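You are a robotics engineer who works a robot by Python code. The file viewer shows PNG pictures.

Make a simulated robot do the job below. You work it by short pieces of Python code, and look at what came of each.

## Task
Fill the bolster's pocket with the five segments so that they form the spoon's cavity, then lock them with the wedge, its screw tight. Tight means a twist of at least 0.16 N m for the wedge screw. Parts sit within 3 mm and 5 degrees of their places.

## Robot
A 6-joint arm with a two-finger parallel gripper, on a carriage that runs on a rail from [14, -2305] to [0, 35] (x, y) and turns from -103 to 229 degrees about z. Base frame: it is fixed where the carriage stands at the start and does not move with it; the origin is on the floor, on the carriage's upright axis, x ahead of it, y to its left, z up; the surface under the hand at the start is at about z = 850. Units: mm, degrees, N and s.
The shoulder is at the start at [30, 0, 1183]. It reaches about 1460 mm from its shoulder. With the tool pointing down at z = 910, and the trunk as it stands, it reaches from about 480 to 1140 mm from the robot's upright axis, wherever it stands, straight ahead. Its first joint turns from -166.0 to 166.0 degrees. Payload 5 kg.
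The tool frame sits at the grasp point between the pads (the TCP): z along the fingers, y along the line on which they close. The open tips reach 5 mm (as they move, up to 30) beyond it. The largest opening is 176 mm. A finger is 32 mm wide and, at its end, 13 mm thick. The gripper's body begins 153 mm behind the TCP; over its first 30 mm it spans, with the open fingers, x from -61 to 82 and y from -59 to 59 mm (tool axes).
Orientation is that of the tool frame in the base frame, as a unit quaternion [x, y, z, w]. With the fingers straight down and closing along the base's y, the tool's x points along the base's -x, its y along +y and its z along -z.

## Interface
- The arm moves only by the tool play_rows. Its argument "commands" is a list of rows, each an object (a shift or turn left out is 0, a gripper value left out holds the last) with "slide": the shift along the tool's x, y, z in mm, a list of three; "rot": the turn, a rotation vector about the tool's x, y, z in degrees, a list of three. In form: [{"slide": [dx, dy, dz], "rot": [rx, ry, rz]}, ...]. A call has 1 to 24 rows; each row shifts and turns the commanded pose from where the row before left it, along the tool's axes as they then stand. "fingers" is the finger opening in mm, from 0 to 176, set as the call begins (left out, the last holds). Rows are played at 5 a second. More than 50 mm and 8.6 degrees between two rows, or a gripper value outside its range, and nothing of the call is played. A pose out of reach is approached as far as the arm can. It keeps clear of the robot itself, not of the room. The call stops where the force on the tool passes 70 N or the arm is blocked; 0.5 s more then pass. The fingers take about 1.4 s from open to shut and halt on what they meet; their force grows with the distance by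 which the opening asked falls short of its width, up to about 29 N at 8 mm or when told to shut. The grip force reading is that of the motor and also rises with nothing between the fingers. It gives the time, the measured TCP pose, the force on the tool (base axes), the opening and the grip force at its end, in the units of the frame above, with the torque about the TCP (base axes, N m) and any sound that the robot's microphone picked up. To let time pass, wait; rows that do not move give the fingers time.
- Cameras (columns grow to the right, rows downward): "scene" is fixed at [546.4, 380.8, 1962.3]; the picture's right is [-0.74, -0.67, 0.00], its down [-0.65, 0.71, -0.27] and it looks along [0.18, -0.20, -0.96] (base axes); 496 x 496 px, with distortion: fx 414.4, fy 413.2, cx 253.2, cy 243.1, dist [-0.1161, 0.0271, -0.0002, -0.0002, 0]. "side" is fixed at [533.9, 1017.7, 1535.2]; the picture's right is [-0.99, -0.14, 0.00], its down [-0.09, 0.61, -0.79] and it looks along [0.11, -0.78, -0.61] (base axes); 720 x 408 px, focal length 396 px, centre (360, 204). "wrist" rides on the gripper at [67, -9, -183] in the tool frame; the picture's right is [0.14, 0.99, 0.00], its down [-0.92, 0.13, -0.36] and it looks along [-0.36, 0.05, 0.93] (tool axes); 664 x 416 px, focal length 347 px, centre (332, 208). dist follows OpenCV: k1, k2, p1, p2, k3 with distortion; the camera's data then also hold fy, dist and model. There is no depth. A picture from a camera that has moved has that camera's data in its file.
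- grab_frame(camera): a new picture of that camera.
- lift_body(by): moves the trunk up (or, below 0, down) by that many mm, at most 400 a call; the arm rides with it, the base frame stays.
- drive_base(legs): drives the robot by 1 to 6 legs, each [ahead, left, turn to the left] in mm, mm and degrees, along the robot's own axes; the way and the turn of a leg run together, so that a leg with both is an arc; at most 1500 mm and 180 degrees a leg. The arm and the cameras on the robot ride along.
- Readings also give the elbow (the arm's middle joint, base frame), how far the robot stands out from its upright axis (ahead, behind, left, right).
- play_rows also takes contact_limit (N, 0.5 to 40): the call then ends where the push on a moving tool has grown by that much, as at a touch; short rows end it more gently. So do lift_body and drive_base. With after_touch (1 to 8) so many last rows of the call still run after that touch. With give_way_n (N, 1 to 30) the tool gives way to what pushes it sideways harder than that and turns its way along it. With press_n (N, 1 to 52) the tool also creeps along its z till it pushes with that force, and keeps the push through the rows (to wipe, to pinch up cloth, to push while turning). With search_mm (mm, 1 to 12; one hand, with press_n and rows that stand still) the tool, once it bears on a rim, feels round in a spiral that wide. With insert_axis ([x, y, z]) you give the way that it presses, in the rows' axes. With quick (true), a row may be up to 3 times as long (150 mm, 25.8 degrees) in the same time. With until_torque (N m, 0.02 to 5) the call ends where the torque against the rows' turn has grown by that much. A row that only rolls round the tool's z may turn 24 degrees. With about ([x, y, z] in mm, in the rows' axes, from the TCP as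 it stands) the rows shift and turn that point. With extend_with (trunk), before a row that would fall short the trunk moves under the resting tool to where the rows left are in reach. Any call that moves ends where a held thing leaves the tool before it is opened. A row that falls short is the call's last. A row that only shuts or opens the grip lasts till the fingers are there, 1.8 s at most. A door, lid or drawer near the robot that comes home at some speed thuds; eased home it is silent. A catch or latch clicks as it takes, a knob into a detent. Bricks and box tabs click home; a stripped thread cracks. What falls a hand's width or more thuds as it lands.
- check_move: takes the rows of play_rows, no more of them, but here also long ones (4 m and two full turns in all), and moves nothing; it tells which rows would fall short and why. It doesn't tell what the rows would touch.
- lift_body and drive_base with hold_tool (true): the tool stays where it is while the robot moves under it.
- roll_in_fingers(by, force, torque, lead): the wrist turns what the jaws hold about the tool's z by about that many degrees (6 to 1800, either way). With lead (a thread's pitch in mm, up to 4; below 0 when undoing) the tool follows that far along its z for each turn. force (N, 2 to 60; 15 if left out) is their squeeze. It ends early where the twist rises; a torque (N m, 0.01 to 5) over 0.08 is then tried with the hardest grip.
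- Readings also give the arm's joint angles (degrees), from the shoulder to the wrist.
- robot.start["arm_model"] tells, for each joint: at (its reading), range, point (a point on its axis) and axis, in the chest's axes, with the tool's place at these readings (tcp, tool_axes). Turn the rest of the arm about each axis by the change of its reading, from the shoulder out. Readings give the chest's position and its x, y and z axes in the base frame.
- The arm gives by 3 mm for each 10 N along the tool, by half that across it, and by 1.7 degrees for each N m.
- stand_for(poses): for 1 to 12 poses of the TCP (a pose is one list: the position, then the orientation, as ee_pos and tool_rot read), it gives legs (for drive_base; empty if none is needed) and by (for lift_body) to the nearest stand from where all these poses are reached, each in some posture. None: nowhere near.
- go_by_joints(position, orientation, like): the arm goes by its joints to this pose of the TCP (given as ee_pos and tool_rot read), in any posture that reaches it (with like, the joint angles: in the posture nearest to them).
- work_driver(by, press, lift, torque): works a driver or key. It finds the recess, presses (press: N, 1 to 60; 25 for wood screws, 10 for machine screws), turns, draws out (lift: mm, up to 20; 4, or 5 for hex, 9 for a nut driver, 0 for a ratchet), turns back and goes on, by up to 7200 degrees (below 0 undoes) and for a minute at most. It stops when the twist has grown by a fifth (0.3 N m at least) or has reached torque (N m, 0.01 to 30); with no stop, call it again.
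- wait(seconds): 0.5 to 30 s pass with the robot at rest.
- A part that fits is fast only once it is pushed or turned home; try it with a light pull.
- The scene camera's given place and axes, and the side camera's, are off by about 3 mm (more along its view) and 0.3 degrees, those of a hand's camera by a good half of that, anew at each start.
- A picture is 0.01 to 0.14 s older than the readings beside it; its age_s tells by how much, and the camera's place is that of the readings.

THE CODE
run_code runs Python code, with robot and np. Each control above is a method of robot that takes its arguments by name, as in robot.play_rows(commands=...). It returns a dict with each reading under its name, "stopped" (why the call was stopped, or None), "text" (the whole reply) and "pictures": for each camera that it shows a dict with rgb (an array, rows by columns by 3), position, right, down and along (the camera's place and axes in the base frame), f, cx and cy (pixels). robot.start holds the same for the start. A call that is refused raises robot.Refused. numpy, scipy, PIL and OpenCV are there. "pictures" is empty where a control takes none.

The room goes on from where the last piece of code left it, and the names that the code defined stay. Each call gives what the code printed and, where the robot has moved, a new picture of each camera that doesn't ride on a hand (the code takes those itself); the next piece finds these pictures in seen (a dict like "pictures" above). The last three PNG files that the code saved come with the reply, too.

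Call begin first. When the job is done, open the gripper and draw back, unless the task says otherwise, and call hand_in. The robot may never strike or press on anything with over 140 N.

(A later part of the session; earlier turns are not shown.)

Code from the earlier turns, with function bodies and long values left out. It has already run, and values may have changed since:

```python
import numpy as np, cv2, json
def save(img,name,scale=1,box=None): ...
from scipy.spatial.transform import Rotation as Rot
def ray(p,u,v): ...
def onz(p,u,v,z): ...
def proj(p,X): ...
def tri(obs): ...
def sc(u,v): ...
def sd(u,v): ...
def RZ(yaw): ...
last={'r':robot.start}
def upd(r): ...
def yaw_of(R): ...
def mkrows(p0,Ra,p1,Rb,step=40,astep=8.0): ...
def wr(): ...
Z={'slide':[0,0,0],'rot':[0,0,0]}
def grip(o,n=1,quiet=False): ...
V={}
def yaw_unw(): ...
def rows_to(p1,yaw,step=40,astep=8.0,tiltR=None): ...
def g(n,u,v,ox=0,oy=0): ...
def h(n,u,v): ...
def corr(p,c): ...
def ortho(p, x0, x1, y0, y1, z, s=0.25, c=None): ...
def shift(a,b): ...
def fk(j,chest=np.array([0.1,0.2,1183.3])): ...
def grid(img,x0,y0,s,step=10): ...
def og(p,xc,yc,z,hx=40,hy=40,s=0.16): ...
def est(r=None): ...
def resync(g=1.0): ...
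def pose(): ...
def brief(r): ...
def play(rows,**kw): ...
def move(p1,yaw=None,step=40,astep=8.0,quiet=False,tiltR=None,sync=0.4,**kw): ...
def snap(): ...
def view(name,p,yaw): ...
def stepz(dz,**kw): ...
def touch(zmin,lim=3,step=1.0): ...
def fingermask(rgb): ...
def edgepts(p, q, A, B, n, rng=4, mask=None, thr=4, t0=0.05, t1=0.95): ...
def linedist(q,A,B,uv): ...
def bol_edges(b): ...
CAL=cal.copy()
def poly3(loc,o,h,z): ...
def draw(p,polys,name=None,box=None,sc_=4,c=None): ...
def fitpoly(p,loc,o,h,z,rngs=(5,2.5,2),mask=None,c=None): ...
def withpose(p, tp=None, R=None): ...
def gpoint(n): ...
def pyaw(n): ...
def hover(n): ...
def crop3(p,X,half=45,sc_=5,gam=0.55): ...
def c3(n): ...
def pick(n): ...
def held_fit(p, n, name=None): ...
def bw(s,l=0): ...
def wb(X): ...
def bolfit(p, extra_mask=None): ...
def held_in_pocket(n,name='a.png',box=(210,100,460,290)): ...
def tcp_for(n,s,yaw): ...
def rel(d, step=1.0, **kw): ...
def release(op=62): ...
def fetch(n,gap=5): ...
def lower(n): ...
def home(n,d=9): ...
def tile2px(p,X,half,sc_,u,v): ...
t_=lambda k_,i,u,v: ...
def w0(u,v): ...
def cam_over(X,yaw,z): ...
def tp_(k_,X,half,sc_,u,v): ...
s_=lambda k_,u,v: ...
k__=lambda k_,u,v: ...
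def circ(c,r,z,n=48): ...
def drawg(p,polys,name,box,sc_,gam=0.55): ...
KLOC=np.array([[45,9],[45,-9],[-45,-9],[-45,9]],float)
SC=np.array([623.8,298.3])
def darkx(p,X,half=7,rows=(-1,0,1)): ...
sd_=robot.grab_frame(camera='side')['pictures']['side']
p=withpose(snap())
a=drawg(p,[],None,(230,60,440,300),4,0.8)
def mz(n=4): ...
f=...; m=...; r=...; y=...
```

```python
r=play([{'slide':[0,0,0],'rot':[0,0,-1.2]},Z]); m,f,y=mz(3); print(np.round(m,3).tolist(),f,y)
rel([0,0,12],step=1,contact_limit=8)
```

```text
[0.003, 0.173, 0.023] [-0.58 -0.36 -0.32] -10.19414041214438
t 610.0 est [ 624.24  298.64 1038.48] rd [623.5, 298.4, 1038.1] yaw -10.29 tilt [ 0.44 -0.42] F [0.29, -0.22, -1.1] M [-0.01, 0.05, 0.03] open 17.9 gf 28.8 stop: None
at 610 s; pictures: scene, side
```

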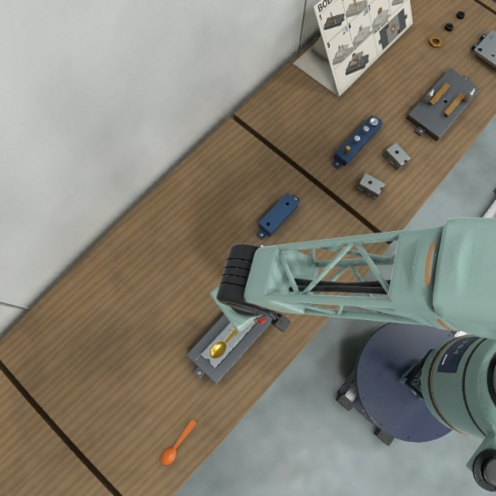

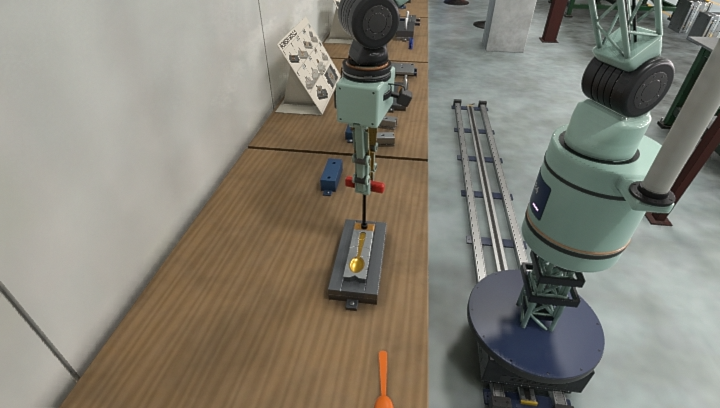

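```python
for yw in(0.3,-89.2):
    move([*SC,1075],yw,step=15)
    sd_=robot.grab_frame(camera='side')['pictures']['side']; tp,R=est()
    print(yw,'tip px off',darkx(sd_,tp+R.apply([0,0,112])),'mid',darkx(sd_,tp+R.apply([0,0,70])))
move([740,60,1060],-89.2,step=25)
move([755.3,9.5,1045],-89.2,step=15)
move([755.3,9.5,1021],-89.2,step=6,contact_limit=4)
p=withpose(snap()); V['kr']=p
sd_=robot.grab_frame(camera='side')['pictures']['side']
a=drawg(p,[poly3(KLOC,p['tcp'][0],yaw_of(p['tcp'][1]),p['tcp'][0][2]-6),circ([755.05,89.8],5.5,892)],None,(230,40,440,280),4,0.8)
save(np.hstack([a,crop3(sd_,[755.3,9.5,920],40,12,0.7)]),'a.png')
```

```text
t 611.5 est [ 622.8   298.33 1074.88] rd [622.0, 298.1, 1074.7] yaw 0.38 tilt [ 0.05 -0.33] F [-0.07, -0.13, -1.29] M [0.04, 0.01, -0.02] open 17.9 gf 28.4 stop: None 
0.3 tip px off -2.0877832123184703 mid -2.130127517344647
t 615.0 est [ 621.96  298.54 1074.93] rd [620.3, 298.1, 1074.8] yaw -88.83 tilt [0.2  0.03] F [0.08, 0.0, -1.12] M [0.01, 0.0, -0.02] open 17.9 gf 28.6 stop: None 
-89.2 tip px off -2.832525457647421 mid -2.8335163057810746
t 618.1 est [ 739.15   60.67 1058.91] rd [738.2, 60.8, 1059.0] yaw -88.73 tilt [ 0.2  -0.05] F [0.14, -0.06, -1.1] M [0.01, 0.04, -0.02] open 17.9 gf 28.7 stop: None 
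t 619.9 est [ 756.81    9.52 1043.95] rd [756.9, 8.9, 1043.4] yaw -89.23 tilt [-0.11  0.19] F [0.06, 0.21, -1.17] M [-0.01, 0.01, -0.01] open 17.9 gf 28.9 stop: None 
t 621.8 est [ 755.72    9.11 1021.12] rd [754.6, 9.4, 1021.4] yaw -89.24 tilt [-0.11  0.18] F [-0.13, 0.07, -1.05] M [0.01, 0.0, -0.02] open 17.9 gf 27.9 stop: None
at 622 s; pictures: scene, side, a.png
```

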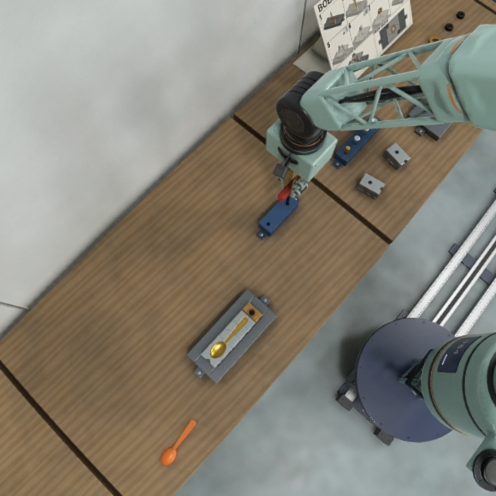

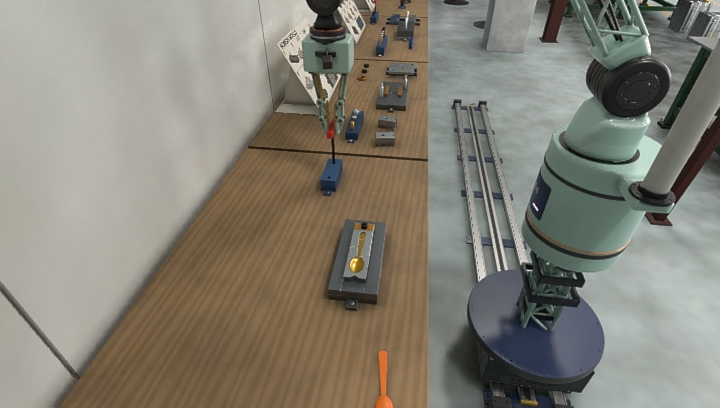

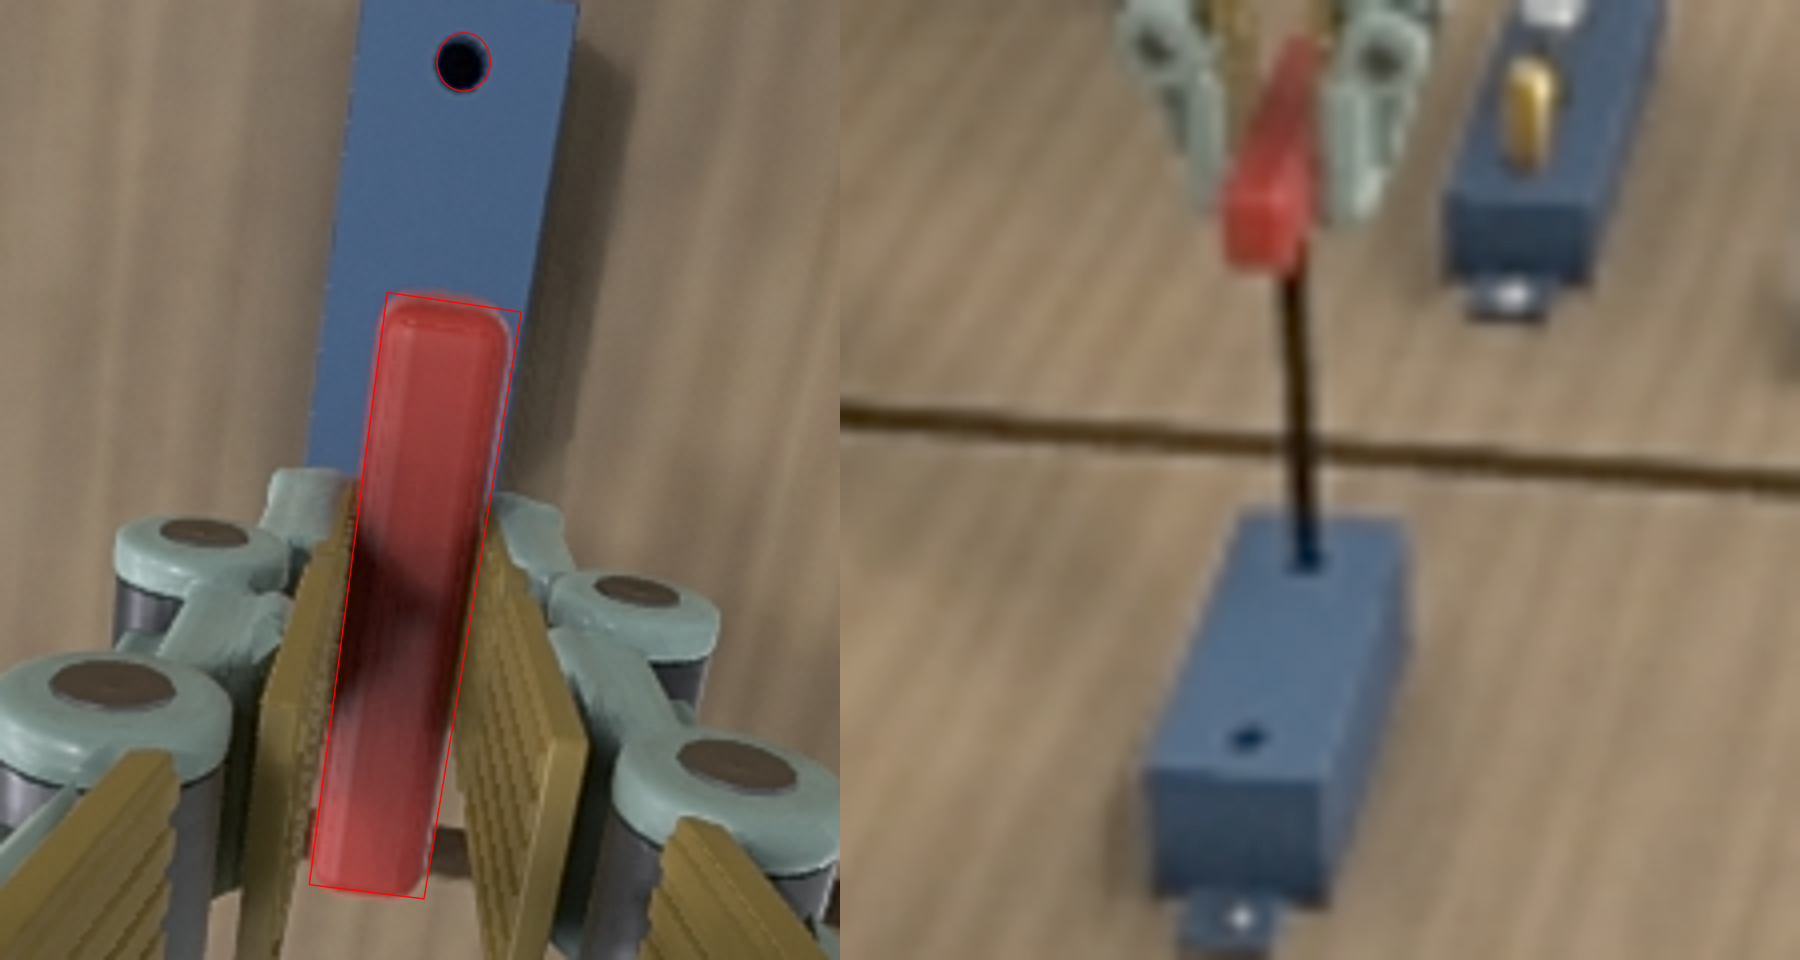

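```python
rel([-0.6,-0.5,-3],step=1,contact_limit=3)
st=rel([0,0,-12],step=0.8,contact_limit=3)
if not st: st=rel([0,0,978-pose()[0][2]],step=1.2,contact_limit=4)
```

```text
t 624.1 est [ 755.46    9.   1018.02] rd [754.9, 9.2, 1017.6] yaw -89.24 tilt [-0.11  0.18] F [-0.3, 0.11, -1.28] M [0.01, 0.04, 0.01] open 17.9 gf 28.4 stop: None 
t 628.0 est [ 755.24    8.79 1006.59] rd [755.3, 8.8, 1007.1] yaw -89.35 tilt [-0.21  0.18] F [0.2, 0.2, -1.45] M [-0.08, 0.03, -0.06] open 17.9 gf 28.9 stop: None 
t 633.8 est [754.64   8.65 980.84] rd [754.2, 8.6, 980.9] yaw -89.25 tilt [-0.21  0.17] F [-0.17, -0.21, 0.43] M [-0.03, 0.0, 0.01] open 17.9 gf 28.0 stop: None 
   STOP: stopped in row 24: the force on the tool changed by as much as was ask
at 634 s; pictures: scene, side
```

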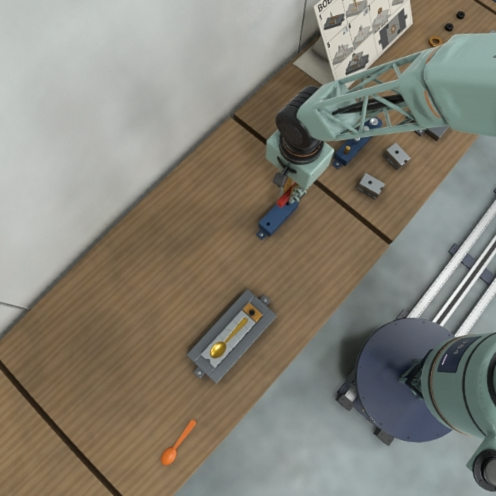

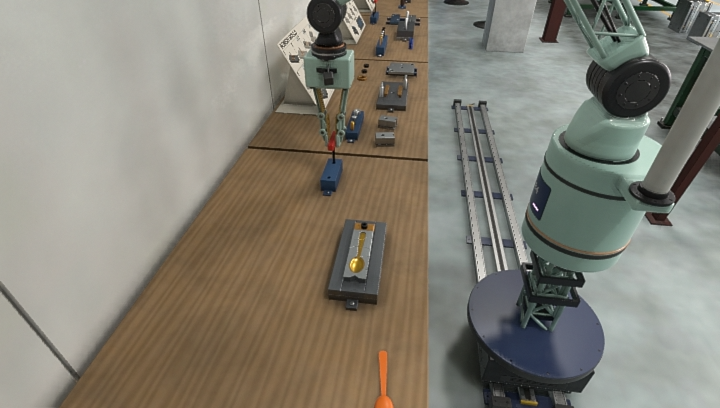

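```python
grip(40)
p0,_=pose()
move([p0[0],p0[1],1015],step=5,sync=0); move([p0[0],p0[1],1050],step=20)
move([680,300,1040],0); grip(150)
view('fin0',[685,365,945],0)
q,x,cnt=bolfit(withpose(V['fin0'])); print(x,cnt)
save(og(q,623,374,902.2,40,125,0.16),'a.png')
view('fin1',[560,298,950],0)
q1,x,cnt=bolfit(withpose(V['fin1'])); print(x,cnt)
uv=proj(corr(q1,CAL),[*SC,900])[0].astype(int); box=(uv[0]-45,uv[1]-35,uv[0]+45,uv[1]+35)
a=drawg(q1,[circ(SC,8,908.4),circ(SC,8,898.4)],None,box,10); b_=drawg(q1,[],None,box,10)
save(np.hstack([a,b_]),'b.png')
```

```text
t 634.6 est [754.59   8.82 980.84] rd [754.1, 8.6, 980.9] yaw -89.34 tilt [-0.21  0.22] F [0.03, 0.08, -0.17] M [0.0, 0.0, -0.03] open 39.8 gf 0.0 stop: None 
t 636.6 est [ 754.71    9.31 1014.29] rd [753.9, 9.4, 1014.2] yaw -89.27 tilt [ 0.3  -0.18] F [0.3, -0.6, 1.0] M [0.0, -0.01, 0.01] open 39.8 gf 0.2 stop: None 
t 638.0 est [ 754.63    8.86 1050.25] rd [754.0, 8.6, 1050.2] yaw -89.28 tilt [ 0.3  -0.19] F [0.08, -0.44, 0.09] M [0.03, 0.0, 0.02] open 39.8 gf 0.1 stop: None 
t 641.3 est [ 679.28  300.86 1040.14] rd [678.5, 300.8, 1040.8] yaw 0.17 tilt [-0.16 -0.14] F [0.12, 0.21, -0.31] M [0.04, 0.0, -0.01] open 39.8 gf 0.0 stop: None 
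t 642.6 est [ 679.6   300.93 1040.14] rd [678.6, 300.7, 1040.8] yaw 0.17 tilt [-0.07 -0.1 ] F [0.0, -0.07, -0.19] M [-0.03, 0.02, 0.0] open 150.1 gf 0.0 stop: None 
t 644.2 est [686.22 365.69 945.01] rd [685.7, 365.6, 944.9] yaw 0.06 tilt [ 0.05 -0.1 ] F [-0.38, -0.31, 0.02] M [0.02, -0.01, 0.02] open 150.1 gf 0.1 stop: None 
[-0.6   0.14  0.72 -0.03] [8, 50, 15, 20]
t 646.4 est [559.55 297.6  948.73] rd [559.2, 297.9, 948.1] yaw -0.03 tilt [ 0.05 -0.1 ] F [-0.26, 0.1, -0.19] M [0.03, 0.01, -0.01] open 150.1 gf 0.1 stop: None 
[0.16 0.73 0.52 0.02] [33, 48, 20, 3]
at 647 s; pictures: scene, side, a.png, b.png
```

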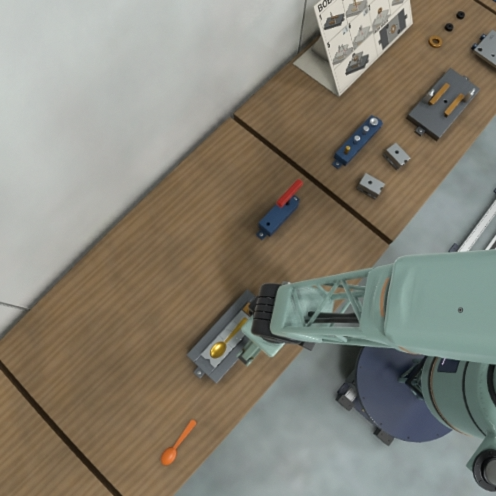

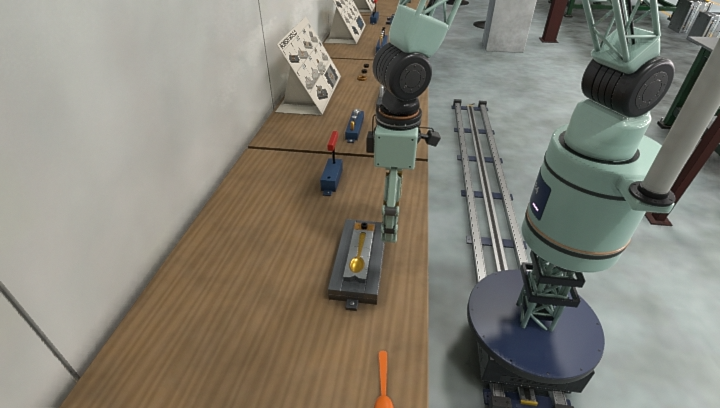

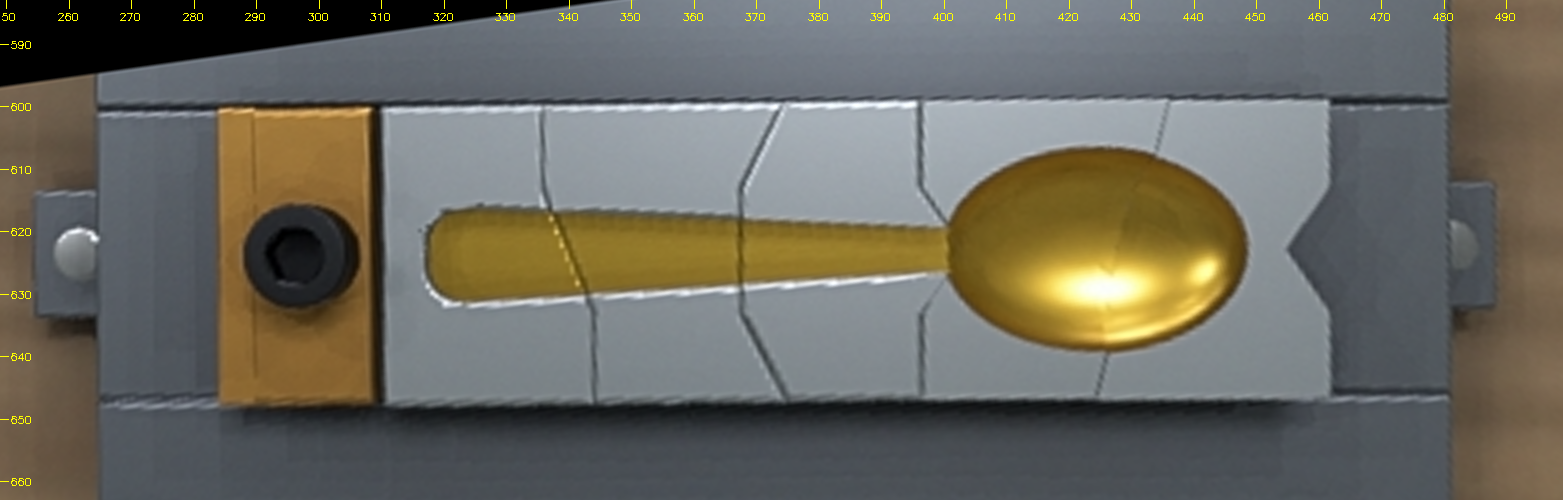

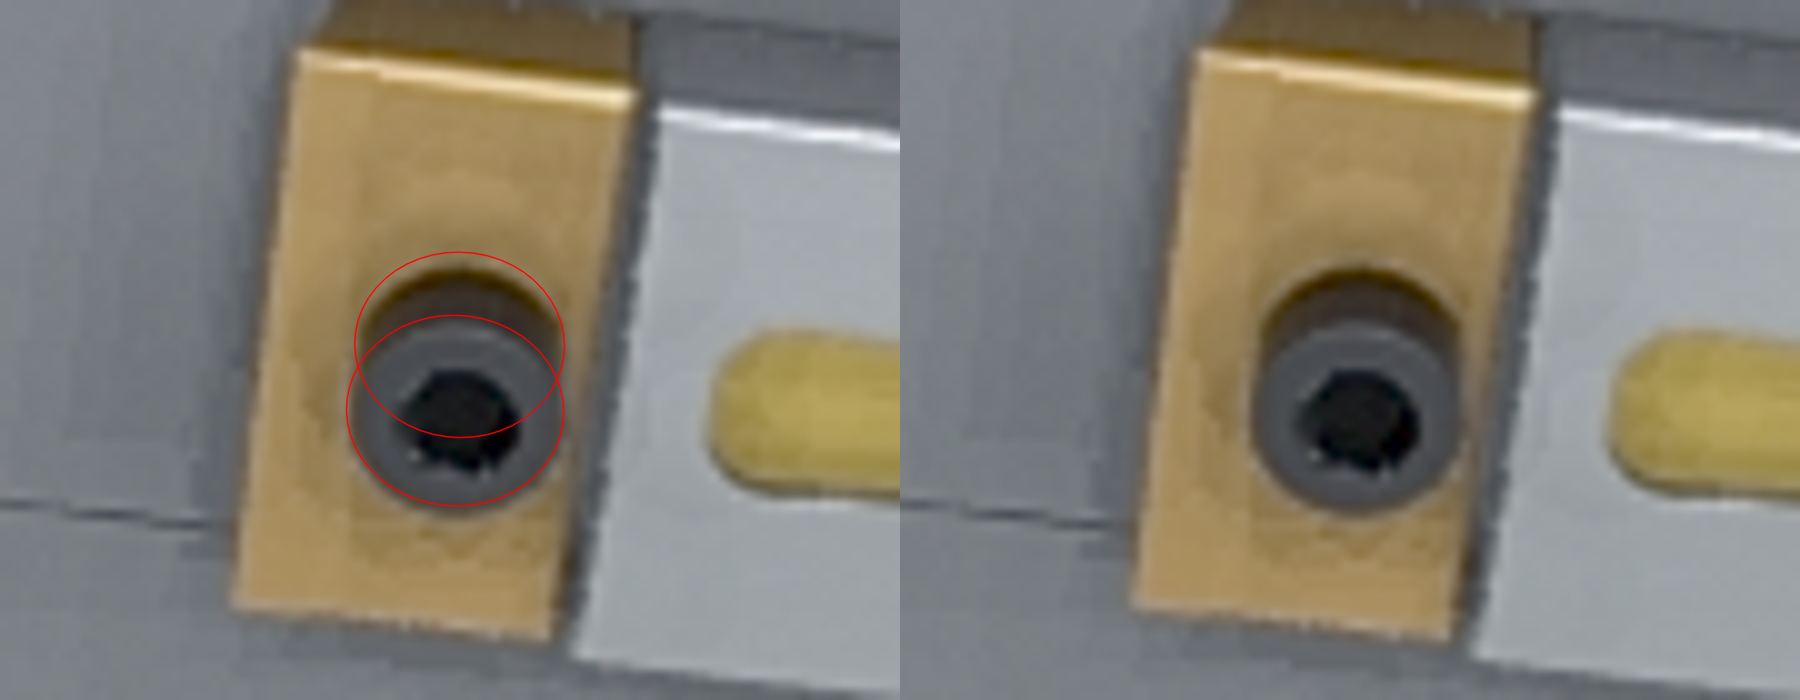

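```python
move([600,280,1000],0)
move([624,270,1000],90.3)
TR=Rot.from_euler('x',42,degrees=True)
rows=rows_to([624,270,940],90.3,step=15,astep=5,tiltR=TR)
print(robot.check_move(commands=rows)['text'])
print((TR*RZ(90.3)).apply([0,0,1]))
```

```text
t 648.2 est [599.79 280.27 998.75] rd [599.7, 280.0, 998.6] yaw 0.07 tilt [-0.05 -0.13] F [0.1, 0.42, -0.23] M [-0.03, -0.01, -0.04] open 150.1 gf 0.1 stop: None 
t 651.5 est [ 623.77  270.96 1000.55] rd [622.9, 271.2, 1000.7] yaw 90.11 tilt [0.07 0.08] F [-0.25, -0.05, 0.21] M [0.01, 0.0, 0.0] open 150.1 gf 0.1 stop: None 
every row is in reach
[ 0.    0.67 -0.74]
at 651 s; pictures: scene, side
```

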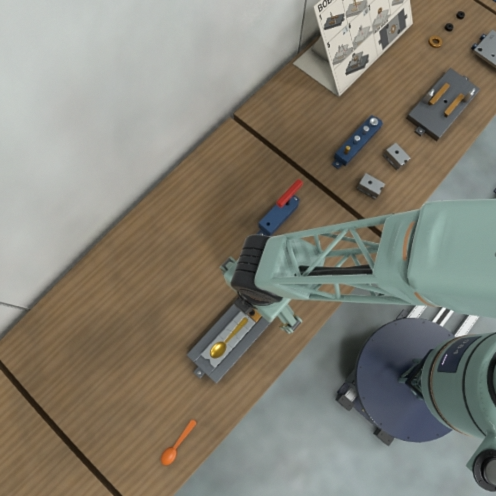

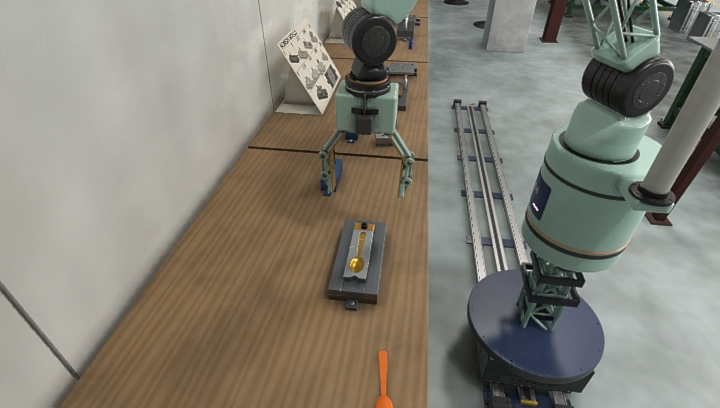

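```python
r=play(rows,contact_limit=10); brief(r)
p=withpose(snap()); V['fin2']=p
uv=proj(corr(p,CAL),[*SC,900])[0].astype(int); box=(uv[0]-55,uv[1]-35,uv[0]+55,uv[1]+35)
drawg(p,[],'a.png',box,12)
p0,Ra=pose()
play(mkrows(p0,Ra,[624,270,1010],RZ(90.3),15,5))
move([640,250,1190],0); grip(176)
```

```text
t 654.4 est [624.97 270.72 939.64] rd [624.9, 271.1, 939.3] yaw 90.62 tilt [ 0.02 38.29] F [-0.1, 0.0, 0.8] M [0.04, -0.01, 0.01] open 150.1 gf 0.0 stop: None 
t 660.4 est [ 639.3   249.42 1190.26] rd [638.8, 248.8, 1190.7] yaw 0.02 tilt [ 0.24 -0.07] F [-0.16, -0.03, 0.27] M [0.03, -0.05, -0.01] open 150.1 gf 0.1 stop: None 
t 660.9 est [ 639.35  249.42 1190.26] rd [638.8, 248.8, 1190.7] yaw 0.02 tilt [ 0.24 -0.07] F [0.1, 0.05, -0.34] M [0.01, 0.02, 0.02] open 176.1 gf 0.0 stop: None
at 661 s; pictures: scene, side, a.png
```

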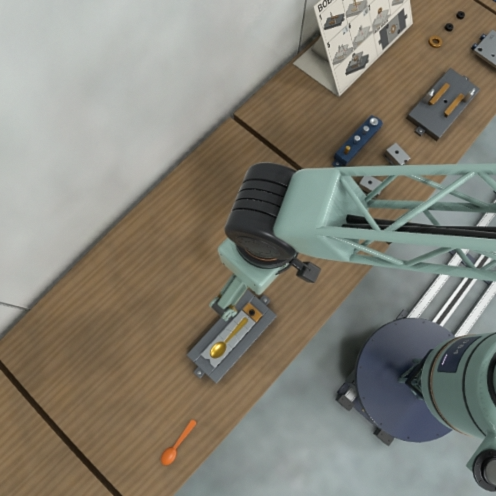

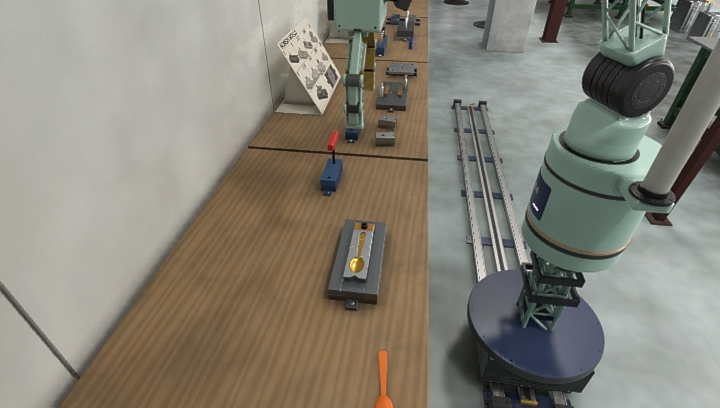

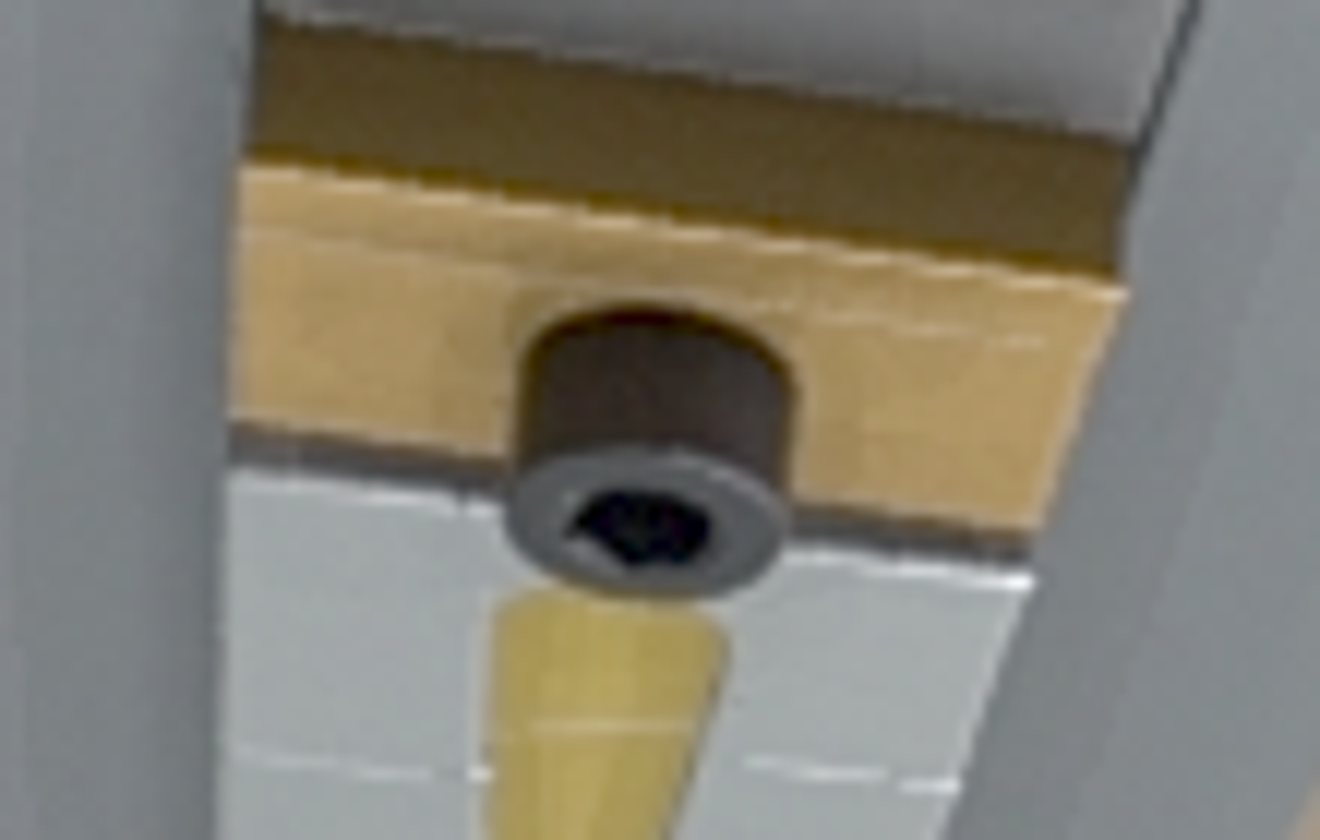

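Request:
hand_in()

```text
Handed in.
```

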